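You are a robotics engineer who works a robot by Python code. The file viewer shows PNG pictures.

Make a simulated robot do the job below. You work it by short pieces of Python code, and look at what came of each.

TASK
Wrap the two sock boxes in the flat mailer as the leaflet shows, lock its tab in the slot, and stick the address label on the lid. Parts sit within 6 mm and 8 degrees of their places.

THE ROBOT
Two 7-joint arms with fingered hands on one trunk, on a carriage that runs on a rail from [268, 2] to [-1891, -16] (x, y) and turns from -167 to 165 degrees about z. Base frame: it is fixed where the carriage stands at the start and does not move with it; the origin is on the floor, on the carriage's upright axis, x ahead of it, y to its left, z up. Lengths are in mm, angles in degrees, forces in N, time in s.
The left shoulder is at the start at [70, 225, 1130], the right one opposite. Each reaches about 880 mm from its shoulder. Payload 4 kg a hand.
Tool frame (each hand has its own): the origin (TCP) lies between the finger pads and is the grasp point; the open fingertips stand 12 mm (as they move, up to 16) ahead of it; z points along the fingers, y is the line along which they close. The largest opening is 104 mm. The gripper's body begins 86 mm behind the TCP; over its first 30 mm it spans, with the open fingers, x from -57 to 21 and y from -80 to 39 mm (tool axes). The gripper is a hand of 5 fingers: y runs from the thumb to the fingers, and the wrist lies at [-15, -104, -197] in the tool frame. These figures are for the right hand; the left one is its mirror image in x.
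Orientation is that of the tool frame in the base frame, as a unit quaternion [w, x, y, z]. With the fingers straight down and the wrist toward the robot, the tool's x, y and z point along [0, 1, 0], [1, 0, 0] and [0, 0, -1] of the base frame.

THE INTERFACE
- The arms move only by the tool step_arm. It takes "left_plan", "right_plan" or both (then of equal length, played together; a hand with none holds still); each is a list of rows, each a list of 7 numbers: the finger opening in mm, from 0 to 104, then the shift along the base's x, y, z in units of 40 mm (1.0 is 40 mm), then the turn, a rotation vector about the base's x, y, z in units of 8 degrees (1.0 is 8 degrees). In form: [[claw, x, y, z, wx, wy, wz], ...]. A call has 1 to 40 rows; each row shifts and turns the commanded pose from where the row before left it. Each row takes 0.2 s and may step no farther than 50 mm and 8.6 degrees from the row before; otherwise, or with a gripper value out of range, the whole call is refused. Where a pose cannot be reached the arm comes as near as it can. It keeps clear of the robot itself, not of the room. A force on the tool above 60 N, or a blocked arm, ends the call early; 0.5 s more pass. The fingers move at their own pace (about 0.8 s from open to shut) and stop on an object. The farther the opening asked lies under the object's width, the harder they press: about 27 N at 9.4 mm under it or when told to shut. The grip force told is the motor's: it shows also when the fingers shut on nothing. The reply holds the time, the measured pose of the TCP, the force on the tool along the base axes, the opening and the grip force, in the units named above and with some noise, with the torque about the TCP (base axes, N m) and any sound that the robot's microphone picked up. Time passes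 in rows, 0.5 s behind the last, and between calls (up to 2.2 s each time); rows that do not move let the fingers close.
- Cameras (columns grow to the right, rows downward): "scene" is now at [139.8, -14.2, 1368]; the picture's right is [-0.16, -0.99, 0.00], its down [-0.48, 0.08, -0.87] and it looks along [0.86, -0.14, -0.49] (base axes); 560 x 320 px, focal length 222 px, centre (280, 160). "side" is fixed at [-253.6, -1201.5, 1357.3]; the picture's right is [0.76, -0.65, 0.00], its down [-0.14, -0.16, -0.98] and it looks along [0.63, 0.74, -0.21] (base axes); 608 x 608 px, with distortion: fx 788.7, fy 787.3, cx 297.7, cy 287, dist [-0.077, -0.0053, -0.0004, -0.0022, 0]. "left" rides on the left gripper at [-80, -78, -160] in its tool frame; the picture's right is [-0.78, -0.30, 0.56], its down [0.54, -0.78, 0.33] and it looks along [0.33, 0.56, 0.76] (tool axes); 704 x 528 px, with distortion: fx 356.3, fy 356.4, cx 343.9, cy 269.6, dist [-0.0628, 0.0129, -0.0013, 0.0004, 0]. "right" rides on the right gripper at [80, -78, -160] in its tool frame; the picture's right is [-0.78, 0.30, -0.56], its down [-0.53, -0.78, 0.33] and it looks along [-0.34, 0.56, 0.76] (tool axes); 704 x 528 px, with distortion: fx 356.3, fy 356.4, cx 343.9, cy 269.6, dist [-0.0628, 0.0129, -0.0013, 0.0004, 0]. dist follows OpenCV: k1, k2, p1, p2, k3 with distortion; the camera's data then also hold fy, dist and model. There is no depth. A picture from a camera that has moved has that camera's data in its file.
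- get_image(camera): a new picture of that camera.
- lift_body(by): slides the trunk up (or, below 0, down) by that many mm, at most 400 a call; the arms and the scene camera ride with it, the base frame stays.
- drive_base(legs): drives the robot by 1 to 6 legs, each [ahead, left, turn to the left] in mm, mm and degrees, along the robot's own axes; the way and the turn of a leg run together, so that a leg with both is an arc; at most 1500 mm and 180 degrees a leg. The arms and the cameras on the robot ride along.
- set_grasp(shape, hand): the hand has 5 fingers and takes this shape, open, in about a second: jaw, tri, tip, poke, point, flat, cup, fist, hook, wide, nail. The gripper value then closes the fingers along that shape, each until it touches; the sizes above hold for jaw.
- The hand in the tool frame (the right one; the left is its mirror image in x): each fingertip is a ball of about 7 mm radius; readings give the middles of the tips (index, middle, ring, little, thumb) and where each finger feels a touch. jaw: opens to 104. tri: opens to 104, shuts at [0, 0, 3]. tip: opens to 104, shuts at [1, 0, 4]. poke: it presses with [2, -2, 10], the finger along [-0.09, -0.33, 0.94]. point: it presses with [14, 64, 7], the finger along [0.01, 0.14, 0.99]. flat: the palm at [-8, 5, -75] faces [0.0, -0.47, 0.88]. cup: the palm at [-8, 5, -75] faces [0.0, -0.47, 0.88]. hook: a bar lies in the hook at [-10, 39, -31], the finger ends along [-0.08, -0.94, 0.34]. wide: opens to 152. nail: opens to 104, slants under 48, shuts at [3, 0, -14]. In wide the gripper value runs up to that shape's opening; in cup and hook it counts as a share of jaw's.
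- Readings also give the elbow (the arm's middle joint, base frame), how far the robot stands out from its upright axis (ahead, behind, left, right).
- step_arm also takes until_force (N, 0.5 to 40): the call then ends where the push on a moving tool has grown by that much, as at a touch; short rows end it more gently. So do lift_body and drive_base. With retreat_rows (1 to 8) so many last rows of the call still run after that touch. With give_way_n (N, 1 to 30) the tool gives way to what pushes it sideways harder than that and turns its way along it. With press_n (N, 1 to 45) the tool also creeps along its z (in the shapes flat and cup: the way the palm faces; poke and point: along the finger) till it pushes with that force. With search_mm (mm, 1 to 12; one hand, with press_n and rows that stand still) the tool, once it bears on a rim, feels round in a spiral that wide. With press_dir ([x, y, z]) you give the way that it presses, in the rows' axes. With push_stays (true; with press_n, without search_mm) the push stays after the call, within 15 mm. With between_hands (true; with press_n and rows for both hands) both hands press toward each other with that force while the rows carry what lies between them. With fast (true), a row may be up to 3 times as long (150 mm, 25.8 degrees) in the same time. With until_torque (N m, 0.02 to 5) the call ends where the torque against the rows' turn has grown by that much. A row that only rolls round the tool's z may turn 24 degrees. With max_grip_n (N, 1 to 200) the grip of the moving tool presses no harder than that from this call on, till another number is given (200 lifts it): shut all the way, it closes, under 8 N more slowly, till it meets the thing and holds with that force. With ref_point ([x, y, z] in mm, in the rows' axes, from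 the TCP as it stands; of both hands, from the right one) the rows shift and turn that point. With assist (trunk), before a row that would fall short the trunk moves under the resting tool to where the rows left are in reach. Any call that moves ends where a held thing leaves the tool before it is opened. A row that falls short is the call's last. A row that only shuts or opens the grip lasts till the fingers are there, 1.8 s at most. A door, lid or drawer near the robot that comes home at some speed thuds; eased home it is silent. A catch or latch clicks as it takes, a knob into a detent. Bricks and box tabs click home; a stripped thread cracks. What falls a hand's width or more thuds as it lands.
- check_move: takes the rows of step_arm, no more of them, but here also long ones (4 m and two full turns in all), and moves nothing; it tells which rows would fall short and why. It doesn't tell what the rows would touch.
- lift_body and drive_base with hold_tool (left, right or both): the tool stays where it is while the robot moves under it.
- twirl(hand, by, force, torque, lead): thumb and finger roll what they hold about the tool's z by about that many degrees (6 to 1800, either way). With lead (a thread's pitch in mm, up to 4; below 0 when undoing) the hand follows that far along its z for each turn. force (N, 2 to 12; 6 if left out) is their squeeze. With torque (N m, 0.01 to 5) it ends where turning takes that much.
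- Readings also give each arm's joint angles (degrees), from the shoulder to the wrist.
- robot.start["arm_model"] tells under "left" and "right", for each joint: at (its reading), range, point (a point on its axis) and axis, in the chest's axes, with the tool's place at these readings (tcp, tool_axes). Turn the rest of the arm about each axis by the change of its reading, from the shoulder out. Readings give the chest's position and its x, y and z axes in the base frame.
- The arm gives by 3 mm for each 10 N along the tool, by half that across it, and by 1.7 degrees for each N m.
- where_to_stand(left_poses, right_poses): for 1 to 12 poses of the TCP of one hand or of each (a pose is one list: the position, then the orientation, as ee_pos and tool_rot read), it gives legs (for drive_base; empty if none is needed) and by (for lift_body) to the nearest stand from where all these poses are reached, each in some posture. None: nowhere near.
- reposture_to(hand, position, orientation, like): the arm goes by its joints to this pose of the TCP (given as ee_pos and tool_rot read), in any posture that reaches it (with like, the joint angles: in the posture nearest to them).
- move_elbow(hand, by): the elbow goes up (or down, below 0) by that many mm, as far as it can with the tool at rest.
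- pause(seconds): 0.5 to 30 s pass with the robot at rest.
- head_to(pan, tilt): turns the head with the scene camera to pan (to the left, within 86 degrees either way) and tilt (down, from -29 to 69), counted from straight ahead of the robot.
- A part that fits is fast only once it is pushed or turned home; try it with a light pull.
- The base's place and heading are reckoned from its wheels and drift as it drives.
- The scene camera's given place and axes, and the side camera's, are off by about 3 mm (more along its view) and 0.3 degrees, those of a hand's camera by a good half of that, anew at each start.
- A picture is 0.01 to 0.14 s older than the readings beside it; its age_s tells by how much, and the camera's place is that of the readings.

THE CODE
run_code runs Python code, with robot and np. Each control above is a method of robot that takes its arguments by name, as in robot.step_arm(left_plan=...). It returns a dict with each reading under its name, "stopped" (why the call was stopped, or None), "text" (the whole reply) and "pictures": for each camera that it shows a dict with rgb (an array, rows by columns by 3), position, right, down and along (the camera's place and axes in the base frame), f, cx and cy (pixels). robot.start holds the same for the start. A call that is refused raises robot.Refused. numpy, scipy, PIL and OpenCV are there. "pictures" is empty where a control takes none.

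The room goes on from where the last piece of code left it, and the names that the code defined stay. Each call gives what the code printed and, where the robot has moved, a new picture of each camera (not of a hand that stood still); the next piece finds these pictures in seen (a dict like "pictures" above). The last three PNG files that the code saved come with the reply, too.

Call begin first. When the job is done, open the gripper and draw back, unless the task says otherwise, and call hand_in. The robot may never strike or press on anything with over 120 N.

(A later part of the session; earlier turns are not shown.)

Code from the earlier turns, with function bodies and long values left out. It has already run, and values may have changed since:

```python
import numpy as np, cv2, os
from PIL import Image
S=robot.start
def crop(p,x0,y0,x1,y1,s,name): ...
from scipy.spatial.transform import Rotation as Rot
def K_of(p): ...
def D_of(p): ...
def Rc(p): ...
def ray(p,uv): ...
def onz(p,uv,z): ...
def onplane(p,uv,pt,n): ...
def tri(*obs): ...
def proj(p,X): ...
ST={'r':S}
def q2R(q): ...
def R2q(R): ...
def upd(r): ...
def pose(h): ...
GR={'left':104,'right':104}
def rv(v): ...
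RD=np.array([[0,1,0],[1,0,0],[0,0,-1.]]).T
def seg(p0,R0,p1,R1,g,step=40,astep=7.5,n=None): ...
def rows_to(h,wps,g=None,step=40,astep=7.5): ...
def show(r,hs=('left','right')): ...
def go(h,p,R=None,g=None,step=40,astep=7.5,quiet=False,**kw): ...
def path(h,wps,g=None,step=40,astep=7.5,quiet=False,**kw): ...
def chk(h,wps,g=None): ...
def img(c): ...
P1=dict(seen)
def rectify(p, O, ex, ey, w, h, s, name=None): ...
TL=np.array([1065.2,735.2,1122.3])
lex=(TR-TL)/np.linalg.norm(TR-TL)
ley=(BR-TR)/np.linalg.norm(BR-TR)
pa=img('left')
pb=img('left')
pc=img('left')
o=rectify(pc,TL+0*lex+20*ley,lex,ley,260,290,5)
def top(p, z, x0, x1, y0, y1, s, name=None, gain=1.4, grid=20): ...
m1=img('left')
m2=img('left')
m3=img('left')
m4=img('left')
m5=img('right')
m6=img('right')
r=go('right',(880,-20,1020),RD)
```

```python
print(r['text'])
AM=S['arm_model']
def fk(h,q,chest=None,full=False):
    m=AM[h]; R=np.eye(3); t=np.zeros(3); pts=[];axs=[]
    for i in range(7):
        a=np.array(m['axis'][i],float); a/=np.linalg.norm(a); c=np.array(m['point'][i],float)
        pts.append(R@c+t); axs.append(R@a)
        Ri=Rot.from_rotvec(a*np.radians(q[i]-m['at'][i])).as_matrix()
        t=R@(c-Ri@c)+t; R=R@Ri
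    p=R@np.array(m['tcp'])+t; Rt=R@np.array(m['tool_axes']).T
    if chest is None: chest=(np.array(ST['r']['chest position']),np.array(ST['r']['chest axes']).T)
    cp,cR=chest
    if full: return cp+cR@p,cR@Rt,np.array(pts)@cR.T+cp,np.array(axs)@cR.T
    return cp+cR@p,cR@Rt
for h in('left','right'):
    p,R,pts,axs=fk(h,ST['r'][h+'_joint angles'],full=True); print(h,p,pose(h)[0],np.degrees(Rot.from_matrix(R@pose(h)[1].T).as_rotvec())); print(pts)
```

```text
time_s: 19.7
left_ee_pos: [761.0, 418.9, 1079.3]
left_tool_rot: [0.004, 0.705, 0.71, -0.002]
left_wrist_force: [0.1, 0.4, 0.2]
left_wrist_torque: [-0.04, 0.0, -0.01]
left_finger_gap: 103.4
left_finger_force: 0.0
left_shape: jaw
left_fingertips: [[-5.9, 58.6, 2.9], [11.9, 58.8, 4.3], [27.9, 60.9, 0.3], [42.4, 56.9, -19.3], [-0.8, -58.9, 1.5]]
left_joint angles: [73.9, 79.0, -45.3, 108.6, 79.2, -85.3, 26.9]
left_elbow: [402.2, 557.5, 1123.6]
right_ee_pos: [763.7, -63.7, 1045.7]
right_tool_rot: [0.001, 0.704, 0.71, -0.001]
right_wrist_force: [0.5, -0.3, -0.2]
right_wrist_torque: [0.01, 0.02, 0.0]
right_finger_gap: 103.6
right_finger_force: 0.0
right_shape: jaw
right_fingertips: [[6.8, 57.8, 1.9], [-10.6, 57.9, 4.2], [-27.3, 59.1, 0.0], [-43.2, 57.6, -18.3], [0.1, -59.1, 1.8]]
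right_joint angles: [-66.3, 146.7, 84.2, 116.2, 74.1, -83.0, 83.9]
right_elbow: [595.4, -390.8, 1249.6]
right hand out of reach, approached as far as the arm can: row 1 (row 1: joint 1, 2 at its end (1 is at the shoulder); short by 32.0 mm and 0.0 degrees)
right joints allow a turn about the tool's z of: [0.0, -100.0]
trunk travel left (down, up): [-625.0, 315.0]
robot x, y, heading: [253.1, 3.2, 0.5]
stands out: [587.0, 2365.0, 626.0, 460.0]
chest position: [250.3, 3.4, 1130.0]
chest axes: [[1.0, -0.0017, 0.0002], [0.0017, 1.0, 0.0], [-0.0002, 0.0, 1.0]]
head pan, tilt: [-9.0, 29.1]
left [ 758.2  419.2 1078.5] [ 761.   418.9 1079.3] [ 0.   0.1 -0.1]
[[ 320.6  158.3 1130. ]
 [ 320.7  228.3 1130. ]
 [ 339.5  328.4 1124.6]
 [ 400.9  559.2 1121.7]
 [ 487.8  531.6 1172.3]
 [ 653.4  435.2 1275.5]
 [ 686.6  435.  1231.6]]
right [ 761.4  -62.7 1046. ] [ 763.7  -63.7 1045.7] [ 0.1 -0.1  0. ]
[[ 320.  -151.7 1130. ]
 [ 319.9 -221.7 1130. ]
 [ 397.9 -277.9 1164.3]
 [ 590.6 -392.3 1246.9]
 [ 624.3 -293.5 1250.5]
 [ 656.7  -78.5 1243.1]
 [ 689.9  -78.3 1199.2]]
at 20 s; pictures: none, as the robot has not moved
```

```python
from scipy.optimize import least_squares
LO=np.array(AM['left']['range'])[:,0];HI=np.array(AM['left']['range'])[:,1]
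def ik(h,p,R,q0,chest=None,w=0.02,margin=2):
    q0=np.clip(np.array(q0,float),LO+margin+.01,HI-margin-.01)
    def f(q):
        pp,RR=fk(h,q,chest)
        return np.r_[pp-p,3*np.degrees(Rot.from_matrix(RR@R.T).as_rotvec()),w*(q-q0)]
    s=least_squares(f,q0,bounds=(LO+margin,HI-margin),max_nfev=60)
    return s.x,np.linalg.norm(s.fun[:3]),np.linalg.norm(s.fun[3:6])/3
print(fk('right',ST['r']['left_joint angles']))
rng=np.random.default_rng(0)
def iks(h,p,R,n=12,chest=None):
    out=[]
    for i in range(n):
        q,e,a=ik(h,np.array(p,float),R,rng.uniform(LO*.8,HI*.8),chest)
        if e<1 and a<1:
            out.append((min((q-LO).min(),(HI-q).min()),q,fk(h,q,chest,True)[2][3]))
    out.sort(key=lambda t:-t[0]); return out
for m,q,el in iks('right',(780,-250,1080),RD,20): print(round(m),q,el)
```

```text
(array([ 756.8, -414.1, 1078.5]), array([[ 0.,  1.,  0.],
       [ 1., -0.,  0.],
       [ 0.,  0., -1.]]))
29 [ 105.7   61.3  -81.8  115.3 -103.6   84.8 -126.2] [ 492.7 -510.7 1181.7]
29 [ 116.3   61.4  -94.6  115.3 -100.7   79.6 -125. ] [ 481.6 -511.1 1208.3]
18 [  83.2   56.4  -53.7  115.3 -111.3   97.4 -130.1] [ 520.8 -496.5 1118. ]
14 [  77.8   53.8  -46.5  115.3   65.9 -101.3   48.2] [ 529.9 -488.1 1098.6]
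2 [  66.1   43.8  -28.8  115.3   56.3 -113.    41.5] [ 557.1 -450.6 1044.1]
2 [  66.1   43.8  -28.8  115.3   56.3 -113.    41.5] [ 557.1 -450.6 1044. ]
at 20 s; pictures: none, as the robot has not moved
```

```python
r=go('right',(790,-220,1130),RD)
q,e,a=ik('right',np.array([780,-330,1120.]),RD,[90,70,-60,110,75,-90,40]);print(q,e,a)
try:
    r=upd(robot.reposture_to(hand='right',position=[780,-330,1120],orientation=R2q(RD),like=[float(x) for x in q])); show(r); print(r['right_joint angles'],r['right_elbow'])
except robot.Refused as e: print(e)
```

```text
t=21.2 stopped=None
  right p=[787.1, -224.2, 1132.3] q=[-0.002, 0.709, 0.705, 0.001] F=[-0.4, -0.1, -0.4] T=[0.0, 0.01, -0.01] gap=103.6 gf=0.1
[ 92.9  66.2 -59.2 108.3  77.3 -93.1  38. ] 0.0006308654960555647 0.0004021424788470257
t=26.5 stopped=None
  left p=[761.4, 418.8, 1079.3] q=[0.004, 0.705, 0.71, -0.002] F=[-0.4, -0.9, 0.2] T=[0.03, 0.01, 0.01] gap=103.4 gf=0.0
  right p=[781.4, -330.0, 1120.4] q=[0.001, 0.708, 0.706, -0.001] F=[0.1, 0.7, 0.0] T=[-0.02, 0.01, -0.01] gap=103.6 gf=0.1
[88.6, 65.7, -54.7, 108.9, 75.7, -94.3, 37.9] [477.2, -526.2, 1145.2]
at 27 s; pictures: scene, right, side
```

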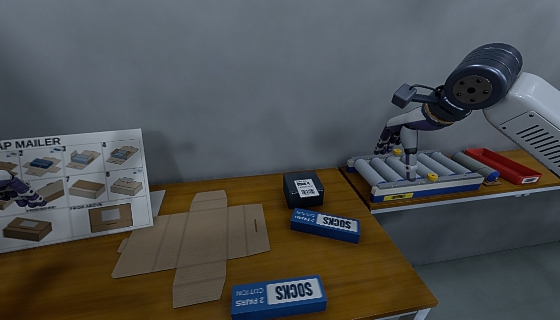

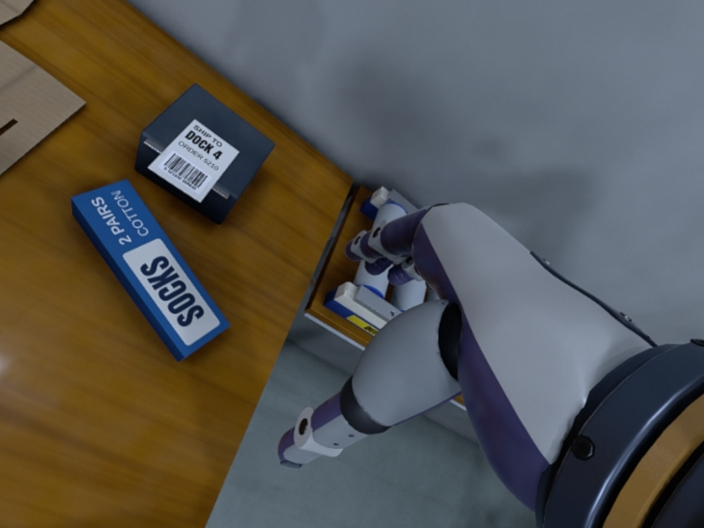

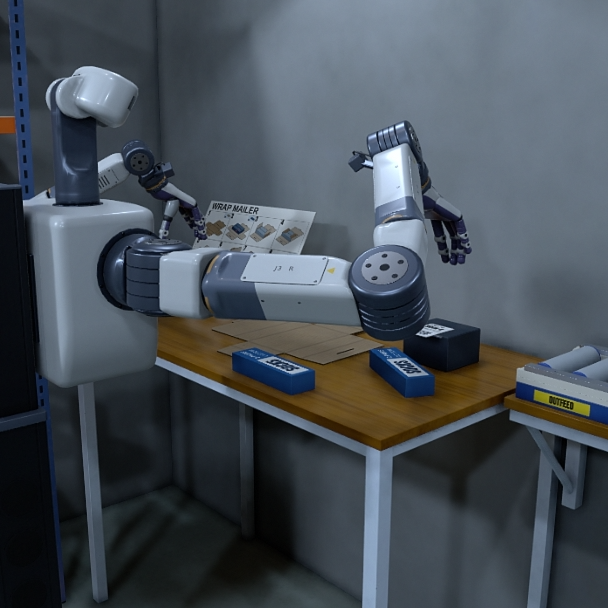

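```python
n0=seen['right']
r=go('right',(900,-300,1030),RD); n1=img('right')
r=go('right',(930,-250,1020),rv([0,0,-35])@RD); n2=img('right'); print(r['right_joint angles'])
r=go('right',(800,-200,1040),rv([0,0,60])@RD); n3=img('right'); print(r['right_joint angles'])
r=go('right',(700,-170,1060),rv([0,0,30])@RD); n4=img('right'); print(r['right_joint angles'])
Image.fromarray(np.vstack([np.hstack([n1['rgb'],n2['rgb']]),np.hstack([n3['rgb'],n4['rgb']])])).save('a.png')
```

```text
t=27.8 stopped=None
  right p=[898.6, -302.0, 1027.7] q=[-0.001, 0.708, 0.707, -0.001] F=[-0.1, 0.1, 0.3] T=[-0.02, -0.01, -0.05] gap=103.6 gf=0.1
t=29.3 stopped=None
  right p=[930.1, -248.2, 1023.1] q=[0.003, 0.887, 0.462, 0.002] F=[0.0, -0.5, 0.2] T=[0.0, -0.01, -0.02] gap=103.6 gf=0.0
[86.6, 35.2, -68.8, 82.6, 47.1, -99.4, 71.4]
t=32.4 stopped=None
  right p=[801.9, -199.4, 1036.8] q=[-0.002, 0.254, 0.967, -0.003] F=[0.0, 0.0, -0.5] T=[-0.02, 0.01, 0.04] gap=103.6 gf=0.1
[77.0, 51.8, -53.7, 99.0, 95.8, -81.6, -15.3]
t=33.9 stopped=None
  right p=[699.9, -171.1, 1062.6] q=[0.005, 0.504, 0.863, 0.003] F=[0.5, -0.3, -0.2] T=[0.01, 0.0, -0.03] gap=103.6 gf=0.1
[85.1, 59.2, -55.8, 128.8, 83.1, -86.0, 38.6]
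at 34 s; pictures: scene, right, side, a.png
```

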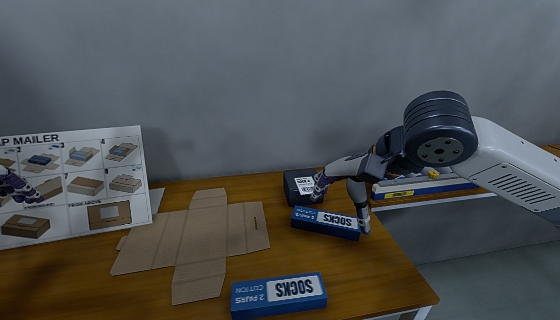

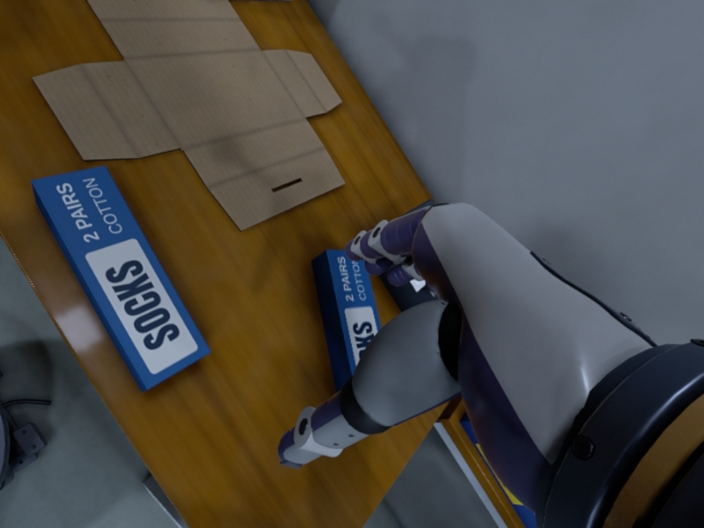

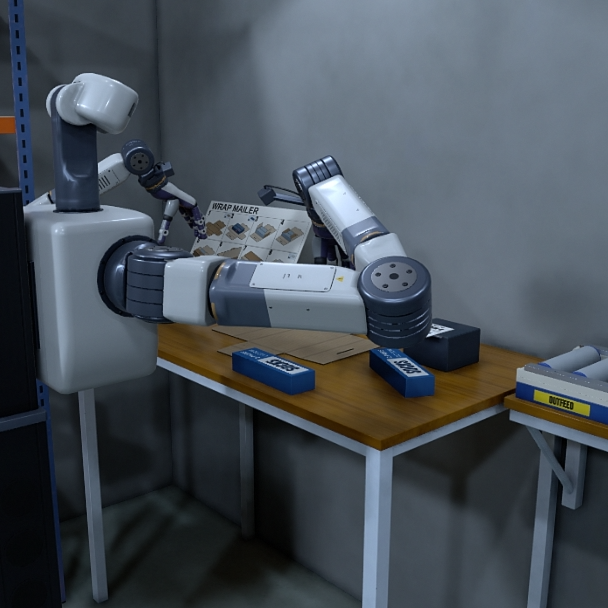

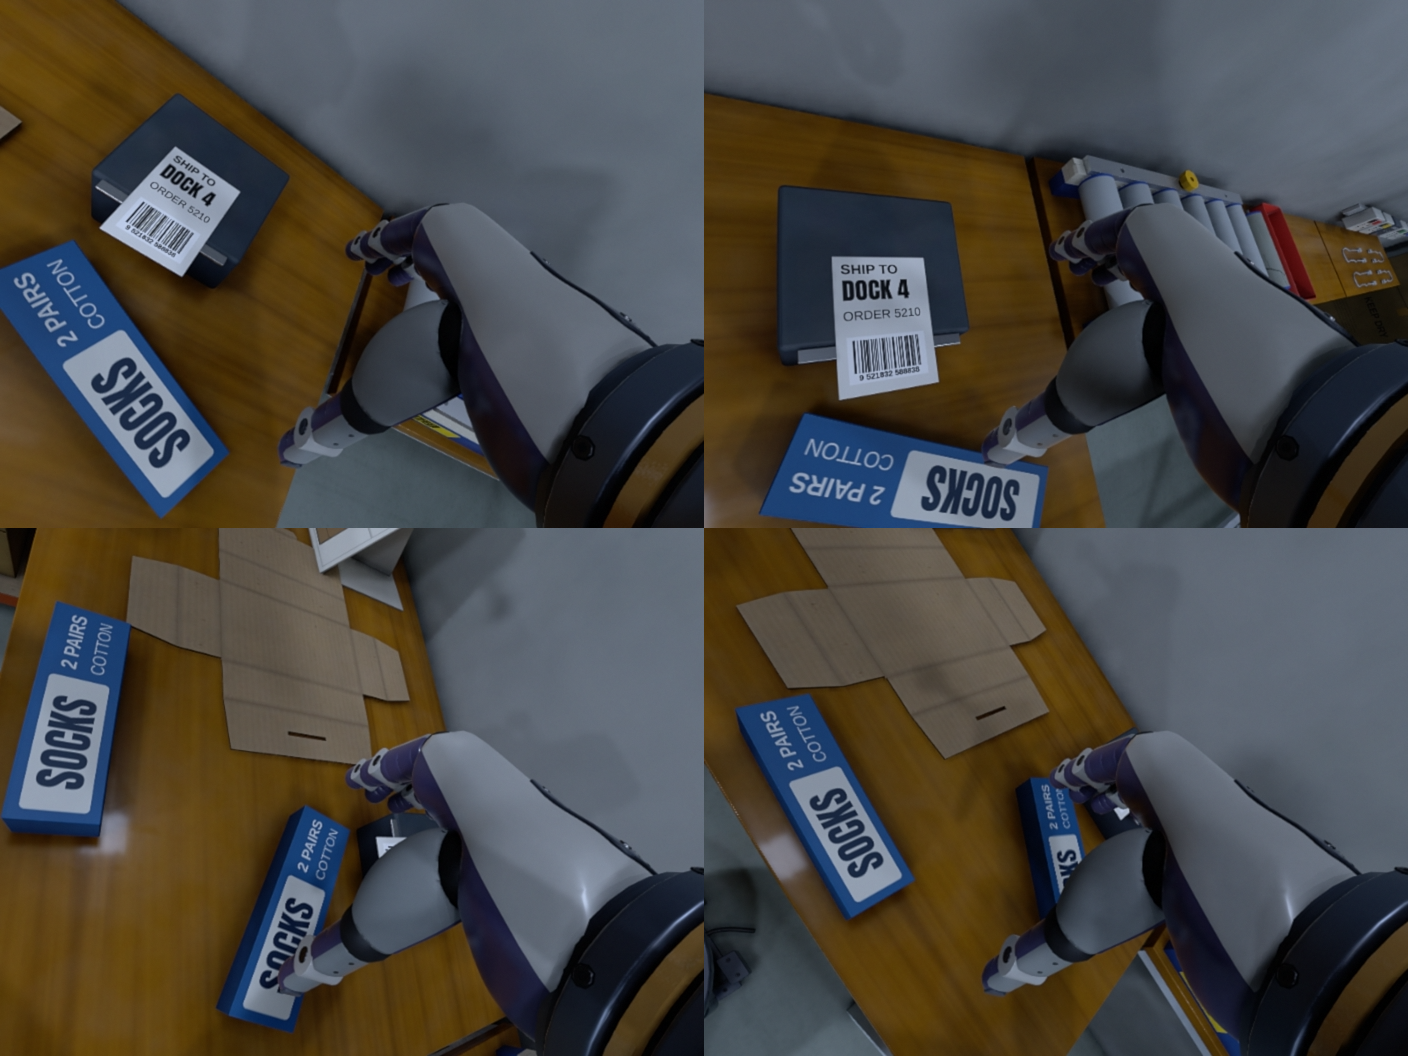

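```python
# general edge-based fitting
def cam_corr(p,c):
    # c: 6 (rotvec deg in cam axes, shift mm in cam axes)
    R=Rc(p); R2=R@rv(c[:3]); q=dict(p); q['position']=np.array(p['position'])+R@np.array(c[3:]); q['right'],q['down'],q['along']=R2.T; return q
def fproj(p,X):
    Xc=(np.asarray(X,float).reshape(-1,3)-np.array(p['position']))@Rc(p)
    x=Xc[:,0]/Xc[:,2];y=Xc[:,1]/Xc[:,2];k1,k2,p1,p2,k3=D_of(p);r2=x*x+y*y
    rad=1+k1*r2+k2*r2*r2+k3*r2**3
    K=K_of(p)
    uv=np.c_[K[0,0]*(x*rad+2*p1*x*y+p2*(r2+2*x*x))+K[0,2],K[1,1]*(y*rad+p1*(r2+2*y*y)+2*p2*x*y)+K[1,2]]
    uv[(Xc[:,2]<1)|(r2>3)]=-1000
    return uv
hm=np.zeros((528,704),'u1')
cv2.fillPoly(hm,[np.array([(0,340),(40,340),(150,250),(215,195),(265,198),(350,235),(350,270),(285,295),(280,310),(330,340),(355,390),(415,430),(418,478),(370,478),(235,410),(190,490),(165,528),(0,528)])],1)
HM={'left':hm.astype(bool),'right':np.roll(hm[:,::-1],-14,1).astype(bool)}; HM['right'][340:,660:]=True
from scipy.ndimage import map_coordinates,gaussian_filter
def find_edges(p,A,B,mask=None,rng_=5,ds=4,thr=2.0):
    # returns t, uv, normal for points on the 3D segment A-B
    uvA,uvB=fproj(p,[A,B]); L=np.linalg.norm(np.array(A)-B); n=max(3,int(L/ds))
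    t=(np.arange(n)+.5)/n; t=t[(t*L>2.5)&((1-t)*L>2.5)]
    if len(t)==0: return t,np.zeros((0,2)),np.zeros((0,2))
    X=np.array(A)+t[:,None]*(np.array(B)-A); uv=fproj(p,X); uv2=fproj(p,X+(np.array(B)-A)/L*.5)
    d=uv2-uv; d/=np.linalg.norm(d,axis=1)[:,None]+1e-9; nn=np.c_[-d[:,1],d[:,0]]
    H,W=p['rgb'].shape[:2]; ok=(uv[:,0]>8)&(uv[:,0]<W-8)&(uv[:,1]>8)&(uv[:,1]<H-8)
    if mask is not None: ok[ok]&=~mask[uv[ok,1].astype(int),uv[ok,0].astype(int)]
    t,uv,nn,d=t[ok],uv[ok],nn[ok],d[ok]
    if len(t)==0: return t,uv,nn
    s=np.arange(-rng_,rng_+.01,.25); im=p['rgb'].astype(float)
    prof=0
    for o in(-1.5,0,1.5):
        Q=uv[:,None,:]+s[None,:,None]*nn[:,None,:]+o*d[:,None,:]
        prof=prof+np.stack([map_coordinates(im[...,c],[Q[...,1]-0.5*OFF,Q[...,0]-0.5*OFF],order=1) for c in range(3)],-1)/3
    g=np.linalg.norm(gaussian_filter(np.gradient(prof,axis=1)*4,(0,2,0)),axis=-1)
    i=g.argmax(1); ok=(i>1)&(i<len(s)-2)&(g.max(1)>thr)
    return t[ok],(uv+s[i][:,None]*nn)[ok],nn[ok]
OFF=0
def overlay(p,segs,name=None,s=2,col=(0,255,0),box=None):
    im=cv2.resize(np.clip(p['rgb']*1.3,0,255).astype('u1'),None,fx=s,fy=s,interpolation=cv2.INTER_CUBIC)
    for A,B in segs:
        X=np.array(A)+np.linspace(0,1,12)[:,None]*(np.array(B)-np.array(A)); uv=fproj(p,X)
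        if (uv<-900).any(): continue
        cv2.polylines(im,[np.round(((uv+.5)*s-.5)*16).astype('i4')],False,col,1,cv2.LINE_AA,4)
    if box: im=im[box[1]*s:box[3]*s,box[0]*s:box[2]*s]
    if name: Image.fromarray(im).save(name)
    return im
MP=dict(x=893,y=137,z=862,yaw=-1.3,L=206,W=128,ew=123,eh=48,dl=52,dw=100,fh=53,sl=62,sw=194,so=31,bh=55,ll=97,tl=16,tw=50,
        aN=0,aN2=0,aF=0,aF2=0,aS=0,aS2=0,aB=0,aB2=0,aT=0)
def mailer(m):
    O=np.array([m['x'],m['y'],m['z']]);R=rv([0,0,m['yaw']]);U,V,Z=R.T
    out={}
    def chain(org,d,lens,angs):
        P=[org];a=0
        for l,b in zip(lens,angs):
            a+=np.radians(b);P.append(P[-1]+l*(np.cos(a)*d+np.sin(a)*Z))
        return P
    for k,sg in(('N',-1),('F',1)):
        P=chain(O+sg*U*m['L']/2,sg*U,[m['eh'],m['dl']],[m['a'+k],m['a'+k+'2']])
        for j,s in(('l',1),('r',-1)):
            out[k+'w'+j]=(P[0]+s*V*m['ew']/2,P[1]+s*V*m['ew']/2); out[k+'d'+j]=(P[1]+s*V*m['ew']/2,P[2]+s*V*m['dw']/2)
        out[k+'e']=(P[2]+V*m['dw']/2,P[2]-V*m['dw']/2); out[k+'c0']=(P[0]+V*m['ew']/2,P[0]-V*m['ew']/2); out[k+'c1']=(P[1]+V*m['ew']/2,P[1]-V*m['ew']/2)
    P=chain(O-V*m['W']/2,-V,[m['fh'],m['sl']],[m['aS'],m['aS2']]); dd=(P[2]-P[1])/m['sl']
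    for j,s in(('f',1),('n',-1)):
        out['Sw'+j]=(P[0]+s*U*m['L']/2,P[1]+s*U*m['L']/2); out['Sd'+j]=(P[1]+s*U*m['L']/2,P[2]+s*U*m['sw']/2)
    out['Se']=(P[2]+U*m['sw']/2,P[2]-U*m['sw']/2); out['Sc0']=(P[0]+U*m['L']/2,P[0]-U*m['L']/2); out['Sc1']=(P[1]+U*m['L']/2,P[1]-U*m['L']/2)
    for j,s in(('a',-2.5),('b',2.5)): out['slot'+j]=(P[1]+dd*(m['so']+s)+U*26.5,P[1]+dd*(m['so']+s)-U*26.5)
    P=chain(O+V*m['W']/2,V,[m['bh'],m['ll'],m['tl']],[m['aB'],m['aB2'],m['aT']]); dd=(P[2]-P[1])/m['ll']
    for j,s in(('f',1),('n',-1)):
        out['Bw'+j]=(P[0]+s*U*m['L']/2,P[1]+s*U*m['L']/2); out['Bd'+j]=(P[1]+s*U*m['L']/2,P[2]-10*dd+s*U*m['L']/2)
        out['Be'+j]=(P[2]+s*U*(m['L']/2-10),P[2]+s*U*m['tw']/2); out['Ts'+j]=(P[2]+s*U*m['tw']/2,P[3]+s*U*(m['tw']/2-5))
    out['Te']=(P[3]+U*(m['tw']/2-5),P[3]-U*(m['tw']/2-5)); out['Bc0']=(P[0]+U*m['L']/2,P[0]-U*m['L']/2); out['Bc1']=(P[1]+U*m['L']/2,P[1]-U*m['L']/2)
    return out
Image.fromarray(np.hstack([overlay(n4,mailer(MP).values(),s=2,box=(0,0,400,400)),overlay(P1['left'],mailer(MP).values(),s=2,box=(304,100,704,500))])).save('a.png')
```

```text
at 34 s; pictures: a.png
```

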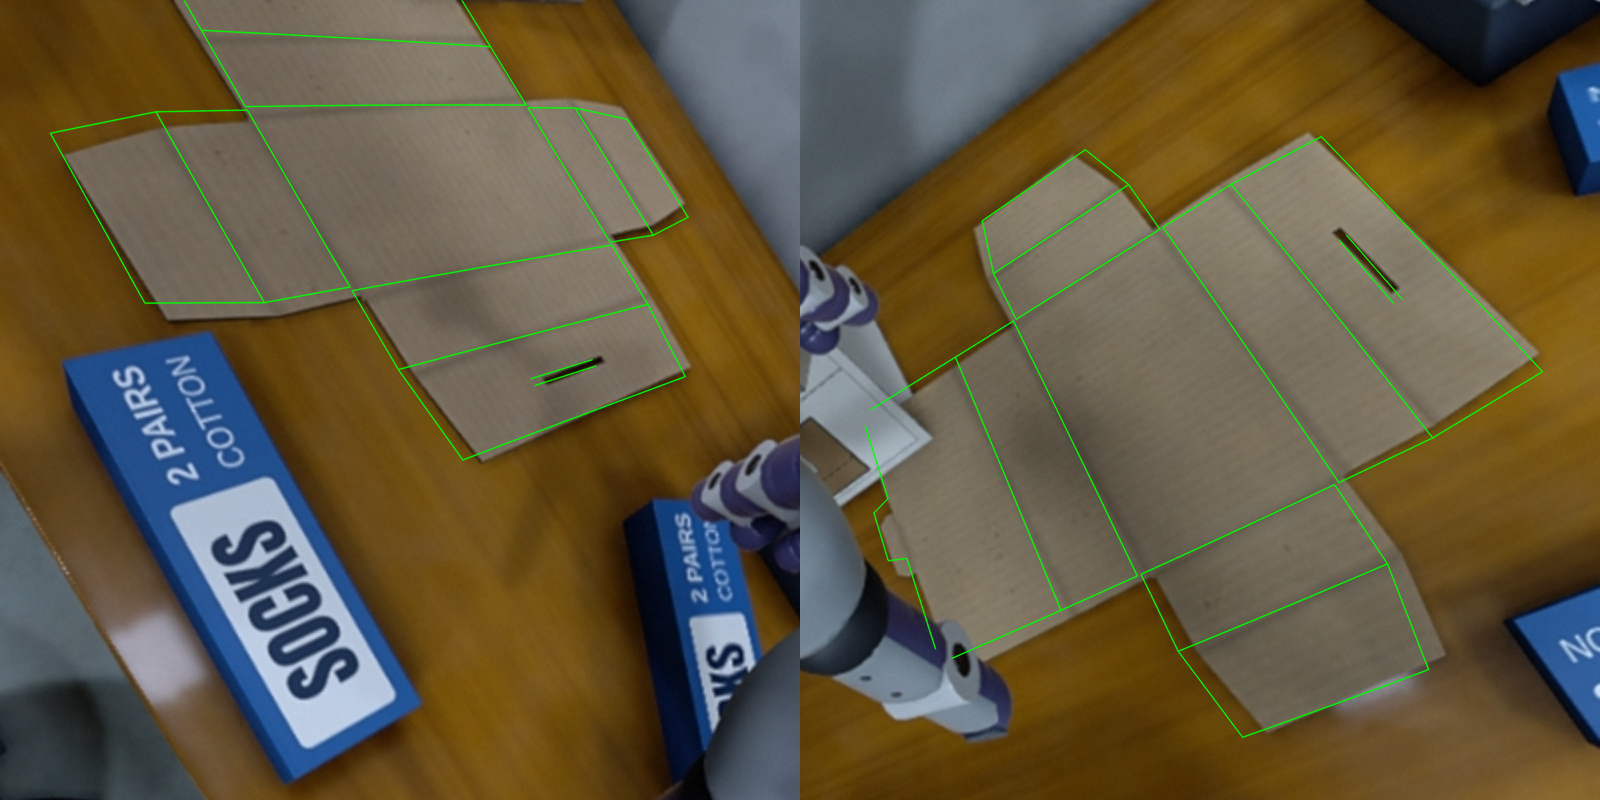

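```python
MP['yaw']=1.3
def boxsegs(b):
    R=rv([0,0,b['yaw']]);O=np.array([b['x'],b['y'],b['z']]);c=[O+R@np.array([sx*b['l']/2,sy*b['w']/2,0]) for sx,sy in((1,1),(1,-1),(-1,-1),(-1,1))]
    return {i:(c[i],c[(i+1)%4]) for i in range(4)}
def init_rect(pts):
    pts=np.array(pts);c=pts.mean(0);a=(pts[1]-pts[0]+pts[2]-pts[3])/2;b=(pts[3]-pts[0]+pts[2]-pts[1])/2
    return dict(x=c[0],y=c[1],z=c[2],yaw=np.degrees(np.arctan2(a[1],a[0])),l=np.linalg.norm(a),w=np.linalg.norm(b))
b1=[tri((n3,a),(n4,b)) for a,b in(((56,73),(32,180)),((3,289),(147,376)),((100,297),(210,351)),((130,96),(106,166)))]
b2=[tri((n0,a),(n1,b)) for a,b in(((72,197),(-3,270)),((185,355),(162,517)),((230,324),(229,452)),((128,180),(75,240)))]
lb=[tri((n2,a),(n1,b)) for a,b in(((128,257),(175,147)),((135,400),(100,228)),((235,382),(183,276)),((220,257),(240,191)))]
dp=[tri((n2,a),(n1,b)) for a,b in(((74,186),(178,94)),((75,343),(92,172)),((264,325),(236,266)),((246,202),(289,176)))]
for x in(b1,b2,lb,dp): print(x); print(init_rect([t[0] for t in x]))
```

```text
[(array([641.3,  49.2, 900.3]), [0.4, 0.4]), (array([ 636.8, -135.7,  893. ]), [4.0, 4.0]), (array([ 691.4, -142.5,  895. ]), [0.3, 0.3]), (array([697.4,  46.6, 900.8]), [0.6, 0.6])]
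{'x': np.float64(666.725734297072), 'y': np.float64(-45.60559118816734), 'z': np.float64(897.2687468252155), 'yaw': np.float64(-91.6004079581691), 'l': np.float64(187.1871948410192), 'w': np.float64(55.58224650433961)}
[(array([ 882.8, -107.1,  867.4]), [2.9, 2.9]), (array([ 785.5, -287.4,  905.9]), [1.3, 1.3]), (array([ 834.8, -311.5,  905.8]), [0.8, 0.8]), (array([ 919.4, -141.8,  899.4]), [0.9, 0.9])]
{'x': np.float64(855.635423607488), 'y': np.float64(-211.96976926074436), 'z': np.float64(894.6436922315406), 'yaw': np.float64(-117.46840307096143), 'l': np.float64(198.4649960009216), 'w': np.float64(54.45786335830401)}
[(array([1010.7, -158.1,  936.8]), [0.7, 0.7]), (array([ 921.6, -158. ,  936.5]), [1.1, 1.1]), (array([ 921.5, -217.9,  937.7]), [1.2, 1.2]), (array([1010.8, -217.5,  938.5]), [0.5, 0.5])]
{'x': np.float64(966.1453483183886), 'y': np.float64(-187.87785615836003), 'z': np.float64(937.3883204635652), 'yaw': np.float64(-179.89227523899623), 'l': np.float64(89.26224389533151), 'w': np.float64(59.718620786527964)}
[(array([1063.6, -128.6,  930.5]), [1.4, 1.4]), (array([ 959. , -128.1,  927. ]), [0.4, 0.4]), (array([ 958.7, -248.8,  924.3]), [1.2, 1.2]), (array([1061.9, -245.8,  934. ]), [0.4, 0.4])]
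{'x': np.float64(1010.8149837113845), 'y': np.float64(-187.8034951941045), 'z': np.float64(928.9375029348066), 'yaw': np.float64(-179.32806800133662), 'l': np.float64(104.12136463727887), 'w': np.float64(118.9827811368771)}
at 34 s; pictures: none, as the robot has not moved
```

```python
B1=dict(x=667,y=-48,z=900,yaw=-91.6,l=192,w=56);B2=dict(x=852,y=-214,z=900,yaw=-117.5,l=192,w=56);LB=dict(x=966,y=-188,z=937,yaw=180,l=90,w=60)
VIEWS=[('left',P1['left']),('left',m1),('left',m2),('left',m3),('left',m4),('right',P1['right']),('right',m5),('right',m6),('right',n0),('right',n1),('right',n2),('right',n3),('right',n4)]
CC={'left':np.zeros(6),'right':np.zeros(6)}
mk=[k for k in MP if k not in('so','tw','aT')]
def unpack(x):
    m=dict(MP);m.update(zip(mk,x[:len(mk)]));i=len(mk);bs=[]
    for b in(B1,B2,LB):
        bs.append(dict(zip(b,x[i:i+6])));i+=6
    cc={'left':x[i:i+6],'right':x[i+6:i+12]};i+=12
    return m,bs,cc,x[i:].reshape(-1,6)
def allsegs(m,bs):
    s={k:v for k,v in mailer(m).items() if not(k[1]=='c' or k[:4]=='slot' or k in('Bdf','Bef','Tsf','Tsn'))}
    for j,b in enumerate(bs): s.update({(j,i):v for i,v in boxsegs(b).items()})
    return s
x=np.r_[[MP[k] for k in mk],list(B1.values()),list(B2.values()),list(LB.values()),np.zeros(12),np.zeros(6*len(VIEWS))]
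x0=x.copy()
for it,rg in enumerate((7,5,3,2.5)):
    m,bs,cc,pv=unpack(x);sg=allsegs(m,bs);obs=[]
    for vi,(h,p) in enumerate(VIEWS):
        pc_=cam_corr(p,cc[h]+pv[vi]);o=[]
        for k,(A,B) in sg.items():
            t,uv,nn=find_edges(pc_,A,B,HM[h],rg,ds=6)
            if len(t): o.append((k,t,uv,nn))
        obs.append(o)
    def res(x):
        m,bs,cc,pv=unpack(x);sg=allsegs(m,bs);r=[]
        for vi,(h,p) in enumerate(VIEWS):
            pc_=cam_corr(p,cc[h]+pv[vi])
            X=np.vstack([sg[k][0]+t[:,None]*(sg[k][1]-sg[k][0]) for k,t,uv,nn in obs[vi]])
            e=((fproj(pc_,X)-np.vstack([o[2] for o in obs[vi]]))*np.vstack([o[3] for o in obs[vi]])).sum(1)
            e=np.sign(e)*np.sqrt(np.log1p((e/.7)**2))
            r.append(e)
        r.append((pv/np.array([.04,.04,.04,.2,.2,.2])).ravel())
        for h in cc: r.append(cc[h]/np.array([.1,.1,.1,.8,.8,1.]))
        r.append((x[4:len(mk)]-x0[4:len(mk)])/3)
        return np.concatenate(r)
    s=least_squares(res,x,max_nfev=8,x_scale='jac');x=s.x;print(it,len(s.fun),np.sqrt(np.mean(s.fun**2)))
m,bs,cc,pv=unpack(x)
print({k:round(float(v),1) for k,v in m.items()});
for b in bs: print({k:round(float(v),1) for k,v in b.items()})
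with np.printoptions(precision=2): print(cc);print(pv)
Image.fromarray(np.hstack([overlay(cam_corr(n4,cc['right']+pv[-1]),allsegs(m,bs).values(),s=2,box=(0,0,400,400)),overlay(cam_corr(m3,cc['left']+pv[3]),allsegs(m,bs).values(),s=2,box=(304,80,704,480))])).save('a.png')
```

```text
0 2351 0.5605458702806666
1 2441 0.3907537333288992
2 2464 0.3852499418988783
3 2465 0.3851531388178325
{'x': 892.7, 'y': 136.2, 'z': 863.3, 'yaw': 1.7, 'L': 205.3, 'W': 127.5, 'ew': 122.5, 'eh': 48.2, 'dl': 50.7, 'dw': 98.3, 'fh': 52.7, 'sl': 61.8, 'sw': 193.1, 'so': 31.0, 'bh': 54.7, 'll': 96.8, 'tl': 15.3, 'tw': 50.0, 'aN': -3.1, 'aN2': 4.8, 'aF': 2.0, 'aF2': -1.1, 'aS': -0.6, 'aS2': 0.8, 'aB': -0.0, 'aB2': -0.5, 'aT': 0.0}
{'x': 664.6, 'y': -45.6, 'z': 897.0, 'yaw': -91.9, 'l': 193.4, 'w': 57.4}
{'x': 849.8, 'y': -213.9, 'z': 896.1, 'yaw': -115.7, 'l': 194.4, 'w': 57.9}
{'x': 966.3, 'y': -186.1, 'z': 933.8, 'yaw': 180.1, 'l': 90.9, 'w': 60.6}
{'left': array([-0.14,  0.04,  0.04, -0.36, -1.54,  0.62]), 'right': array([-0.16, -0.08, -0.09, -0.91,  0.12, -0.19])}
[[ 0.03 -0.03  0.03 -0.21  0.02 -0.06]
 [-0.07  0.01  0.04  0.09  0.23  0.11]
 [-0.07  0.07  0.    0.25  0.25 -0.17]
 [ 0.08 -0.01 -0.05 -0.01 -0.45  0.17]
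 [ 0.02 -0.03 -0.02 -0.14 -0.15 -0.03]
 [-0.07  0.04  0.02  0.17  0.27  0.05]
 [-0.09 -0.06 -0.09 -0.35  0.29  0.18]
 [-0.    0.08  0.01  0.19 -0.07  0.49]
 [-0.11  0.02 -0.06  0.13  0.49  0.02]
 [ 0.   -0.11  0.02 -0.48 -0.07 -0.3 ]
 [ 0.07 -0.01  0.01 -0.1  -0.33  0.01]
 [ 0.06 -0.   -0.    0.09 -0.16 -0.05]
 [ 0.11  0.04  0.08  0.3  -0.4  -0.4 ]]
at 34 s; pictures: a.png
```

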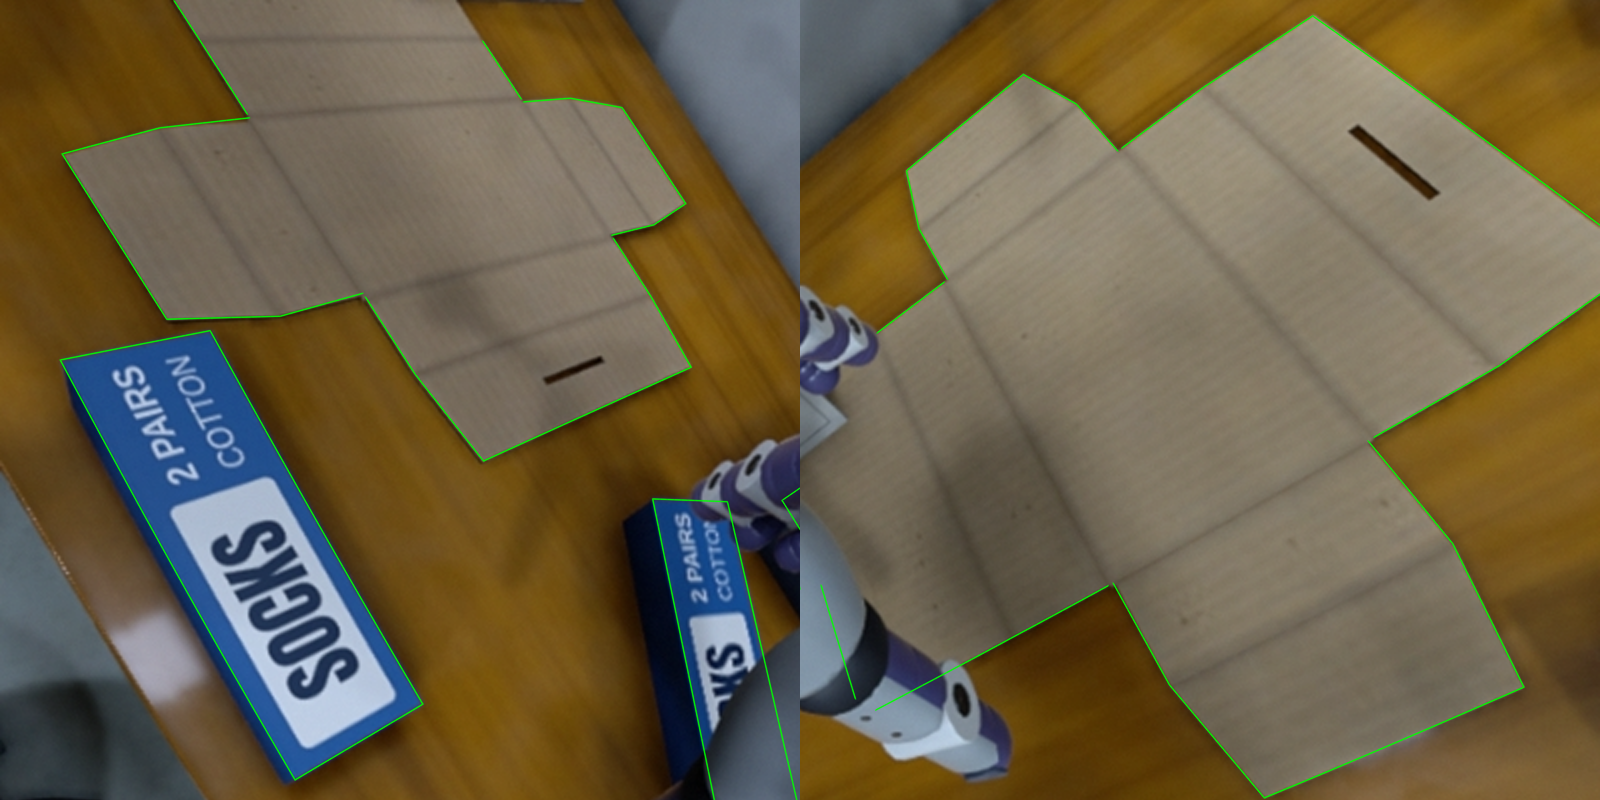

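```python
MP=m; B1,B2,LB=bs; CC=cc
def cimg(c):
    p=img(c); return cam_corr(p,CC[c]) if c in CC else p
r=go('left',(800,260,1040),RD)
r=upd(robot.set_grasp(shape='nail',hand='left')); print(r['left_fingertips'],r['left_finger_gap'])
ims=[]
for g in (60,48,36,24,10,0):
    r=upd(robot.step_arm(left_plan=[[g,0,0,0,0,0,0]]*2)); GR['left']=g
    print(g,r['left_finger_gap'],r['left_fingertips'])
    p=img('left'); ims.append(cv2.resize(p['rgb'][200:480,220:460],None,fx=2,fy=2,interpolation=cv2.INTER_CUBIC))
Image.fromarray(np.clip(1.5*np.vstack([np.hstack(ims[:3]),np.hstack(ims[3:])]),0,255).astype('u1')).save('a.png')
```

```text
t=35.3 stopped=None
  left p=[800.7, 259.6, 1041.2] q=[0.001, 0.707, 0.707, 0.002] F=[0.1, -0.7, 0.5] T=[0.0, 0.0, -0.01] gap=103.4 gf=0.1
[[-0.8, 58.5, 2.6], [8.9, -4.2, -45.9], [24.8, -7.4, -52.2], [37.1, -8.8, -57.4], [-0.8, -58.9, 1.5]] 103.2
60 60.7 [[-0.1, 36.9, -4.8], [8.6, -3.8, -46.7], [25.2, -6.6, -55.7], [35.9, -7.6, -62.3], [1.2, -38.1, -5.9]]
48 47.8 [[-0.2, 30.9, -13.6], [8.6, -3.8, -46.7], [25.2, -6.6, -55.7], [36.8, -7.7, -61.3], [-1.0, -31.6, -14.3]]
36 35.8 [[-2.3, 23.9, -14.4], [8.6, -3.8, -46.7], [24.7, -7.2, -56.0], [36.0, -7.7, -62.7], [-1.6, -26.2, -15.0]]
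24 24.2 [[-3.0, 18.8, -14.0], [8.6, -3.8, -46.7], [25.0, -6.7, -54.8], [37.4, -8.3, -61.1], [-1.4, -20.8, -15.4]]
10 9.5 [[-3.5, 12.0, -13.0], [8.6, -3.8, -46.7], [25.0, -6.7, -54.8], [36.3, -7.8, -62.7], [-2.6, -12.5, -14.9]]
0 0.0 [[-5.6, 3.2, -13.7], [8.8, -3.7, -51.5], [24.4, -6.3, -59.5], [36.2, -7.9, -65.9], [-2.8, -7.1, -15.3]]
at 44 s; pictures: scene, left, side, a.png
```

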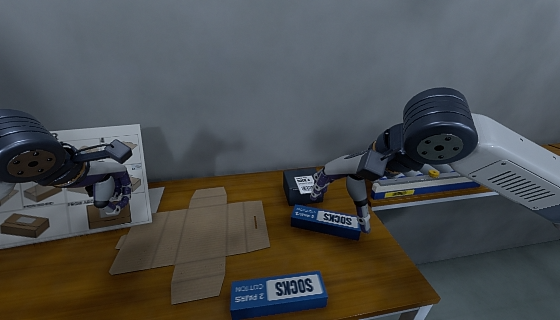

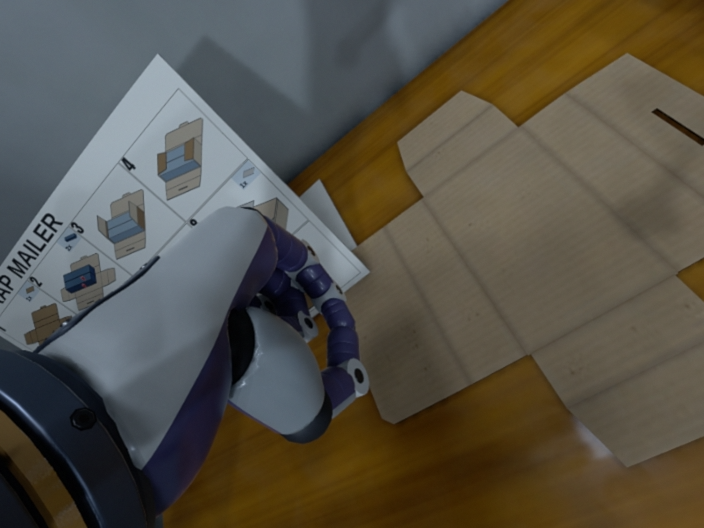

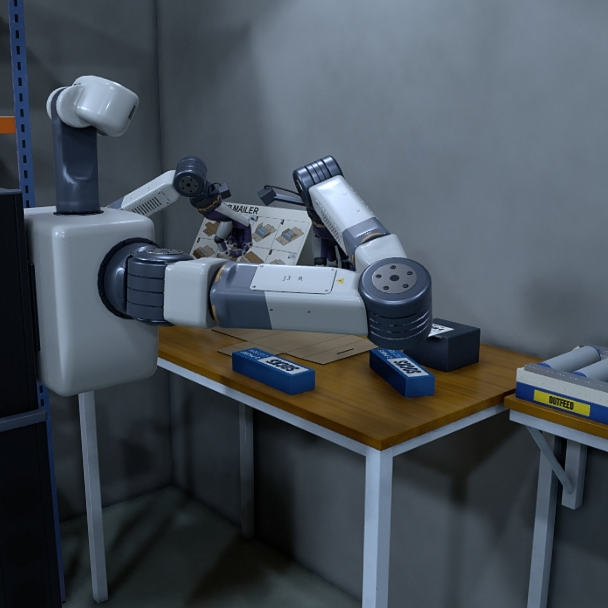

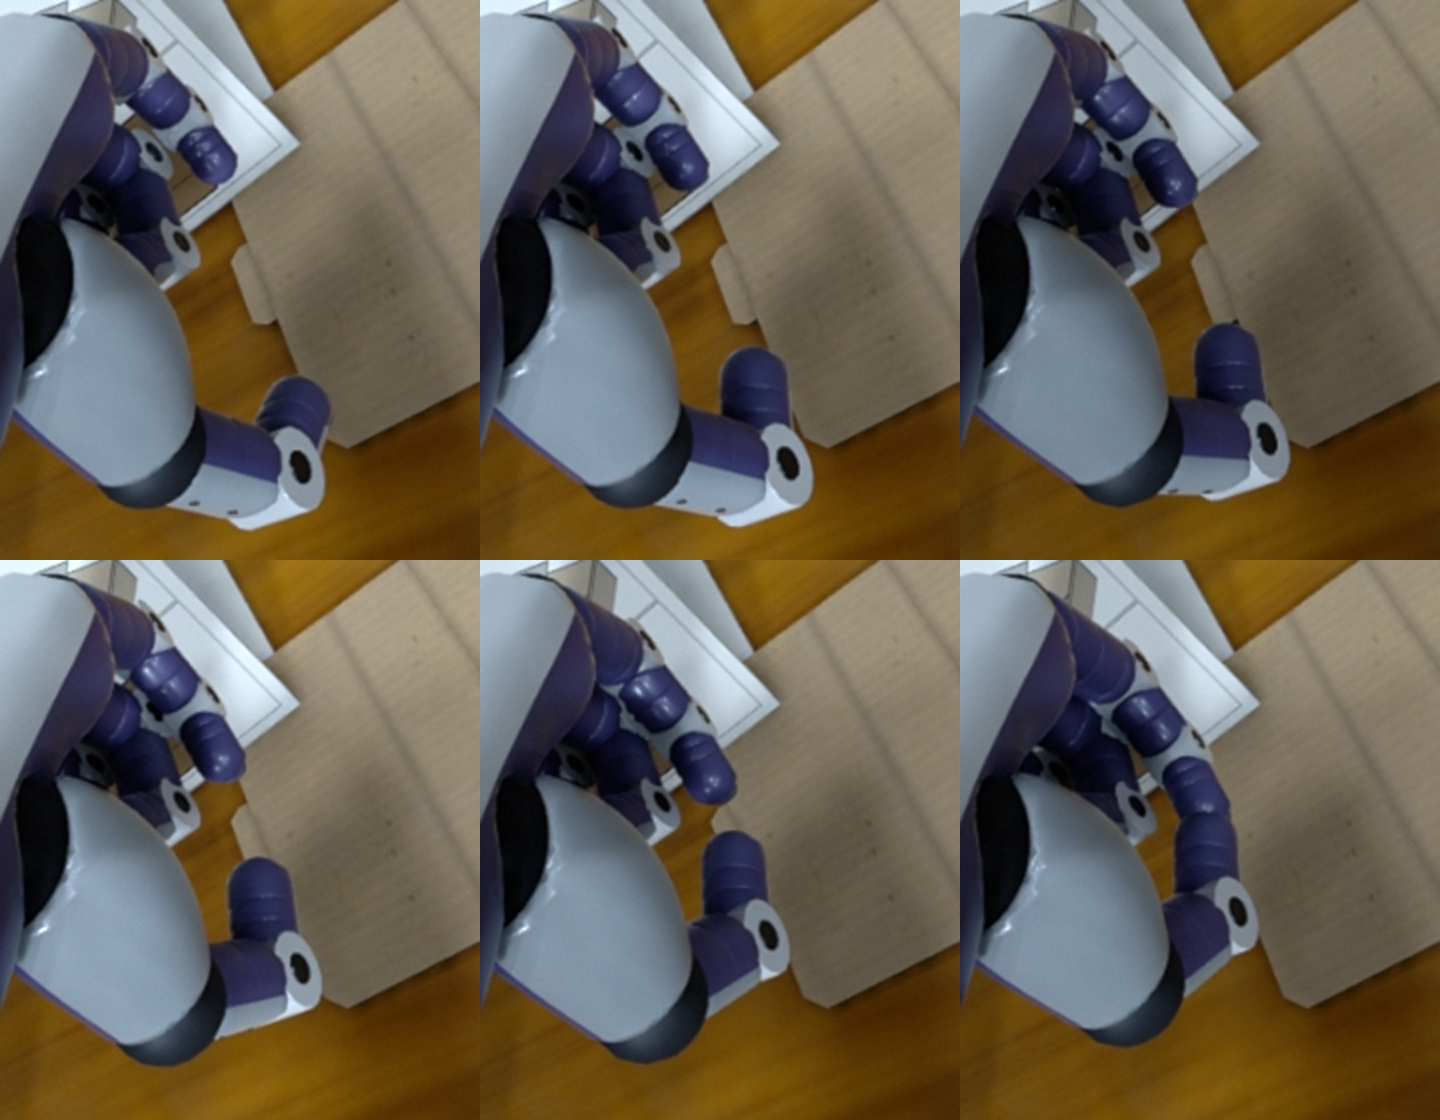

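```python
r=go('left',(850,215,1120),RD,g=44)
Rv=rv([0,0,90])@rv([0,-40,0])@RD
print(ik('right',np.array([880,90,1010.]),Rv,ST['r']['right_joint angles']))
chk('right',[((780,-60,1030),Rv),((880,90,1010),Rv)])
```

```text
t=45.4 stopped=None
  left p=[848.0, 216.7, 1121.3] q=[-0.002, 0.71, 0.704, -0.002] F=[0.4, -0.2, 0.3] T=[-0.06, -0.04, -0.01] gap=44.1 gf=0.0
(array([ 62.4,   8.3, -37.9,  62.9, 104.8, -67.9, -59.2]), np.float64(0.019342633345004526), np.float64(0.010265745234989751))
every row is in reach
right fingertips at the last pose, as now bent (base frame): [[872.0, 136.0, 1045.0], [889.0, 137.0, 1045.0], [906.0, 135.0, 1048.0], [921.0, 121.0, 1062.0], [878.0, 46.0, 971.0]]
at 45 s; pictures: scene, left, side
```

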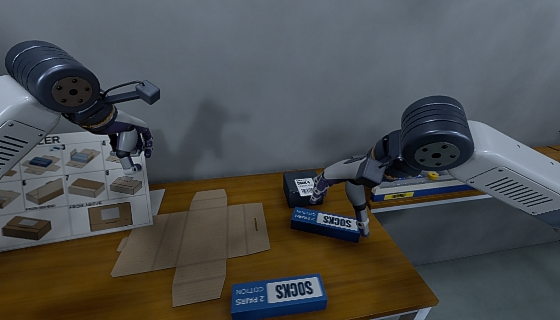

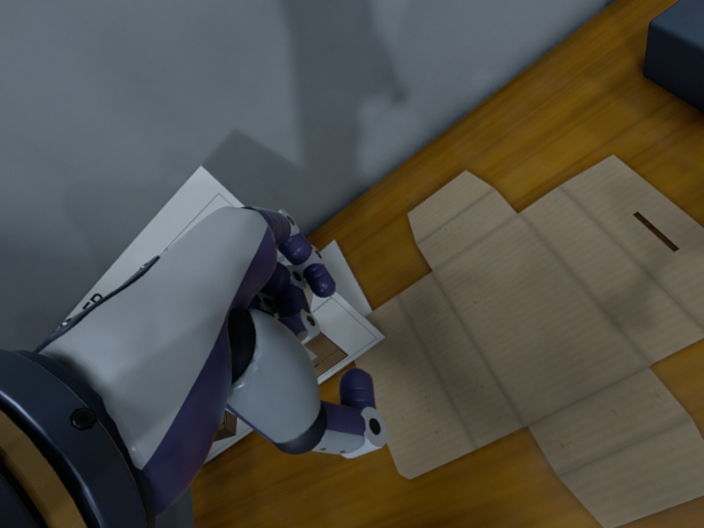

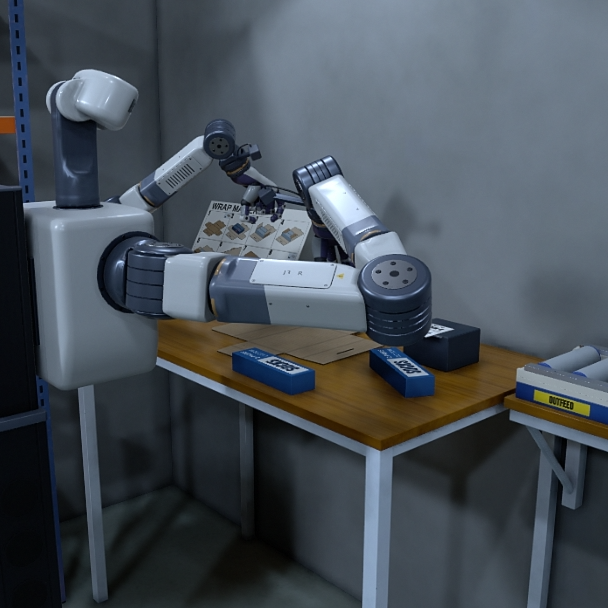

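```python
r=go('left',(850,230,1140),RD,g=44)
r=go('right',(780,-80,1070),Rv); print(r['right_elbow'],r['right_joint angles'])
if r['right_elbow'][2]>1000:
    r=go('right',(890,110,1050),Rv); print(r['right_elbow'],r['right_joint angles'])
pr=cimg('right'); pL,RL=pose('left')
print(ST['r']['left_fingertips'])
o=rectify(pr,pL+RL@np.array([0,-80,-110]),RL[:,1],RL[:,2],160,130,8)
o=np.clip(o*1.8,0,255).astype('u1').copy()
for t in(ST['r']['left_fingertips'][0],ST['r']['left_fingertips'][4]): cv2.circle(o,(int((t[1]+80)*8),int((t[2]+110)*8)),56,(0,255,0),1)
cv2.line(o,(0,880),(1280,880),(255,255,0),1)
Image.fromarray(o).save('a.png')
```

```text
t=46.0 stopped=None
  left p=[848.8, 228.0, 1137.9] q=[0.001, 0.706, 0.708, 0.003] F=[0.7, -0.3, 0.7] T=[0.02, -0.03, 0.0] gap=44.1 gf=0.0
t=48.8 stopped=None
  right p=[778.8, -79.6, 1069.0] q=[-0.001, -0.002, 0.94, 0.341] F=[-0.4, -0.2, 0.4] T=[0.02, -0.01, 0.0] gap=103.6 gf=0.0
[552.2, -443.2, 1012.3] [59.6, 42.4, -40.5, 94.5, 126.8, -65.9, -51.3]
t=50.7 stopped=None
  right p=[890.6, 110.1, 1049.3] q=[-0.001, 0.001, 0.94, 0.341] F=[-0.5, 0.8, -0.1] T=[0.0, 0.01, -0.03] gap=103.6 gf=0.1
[643.8, -260.0, 1042.3] [71.9, 9.2, -49.8, 57.9, 116.4, -62.3, -59.8]
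[[-0.6, 28.8, -13.9], [9.0, -4.5, -46.7], [25.1, -7.0, -54.8], [36.4, -7.9, -61.2], [-2.5, -28.9, -14.1]]
at 51 s; pictures: scene, right, left, side, a.png
```

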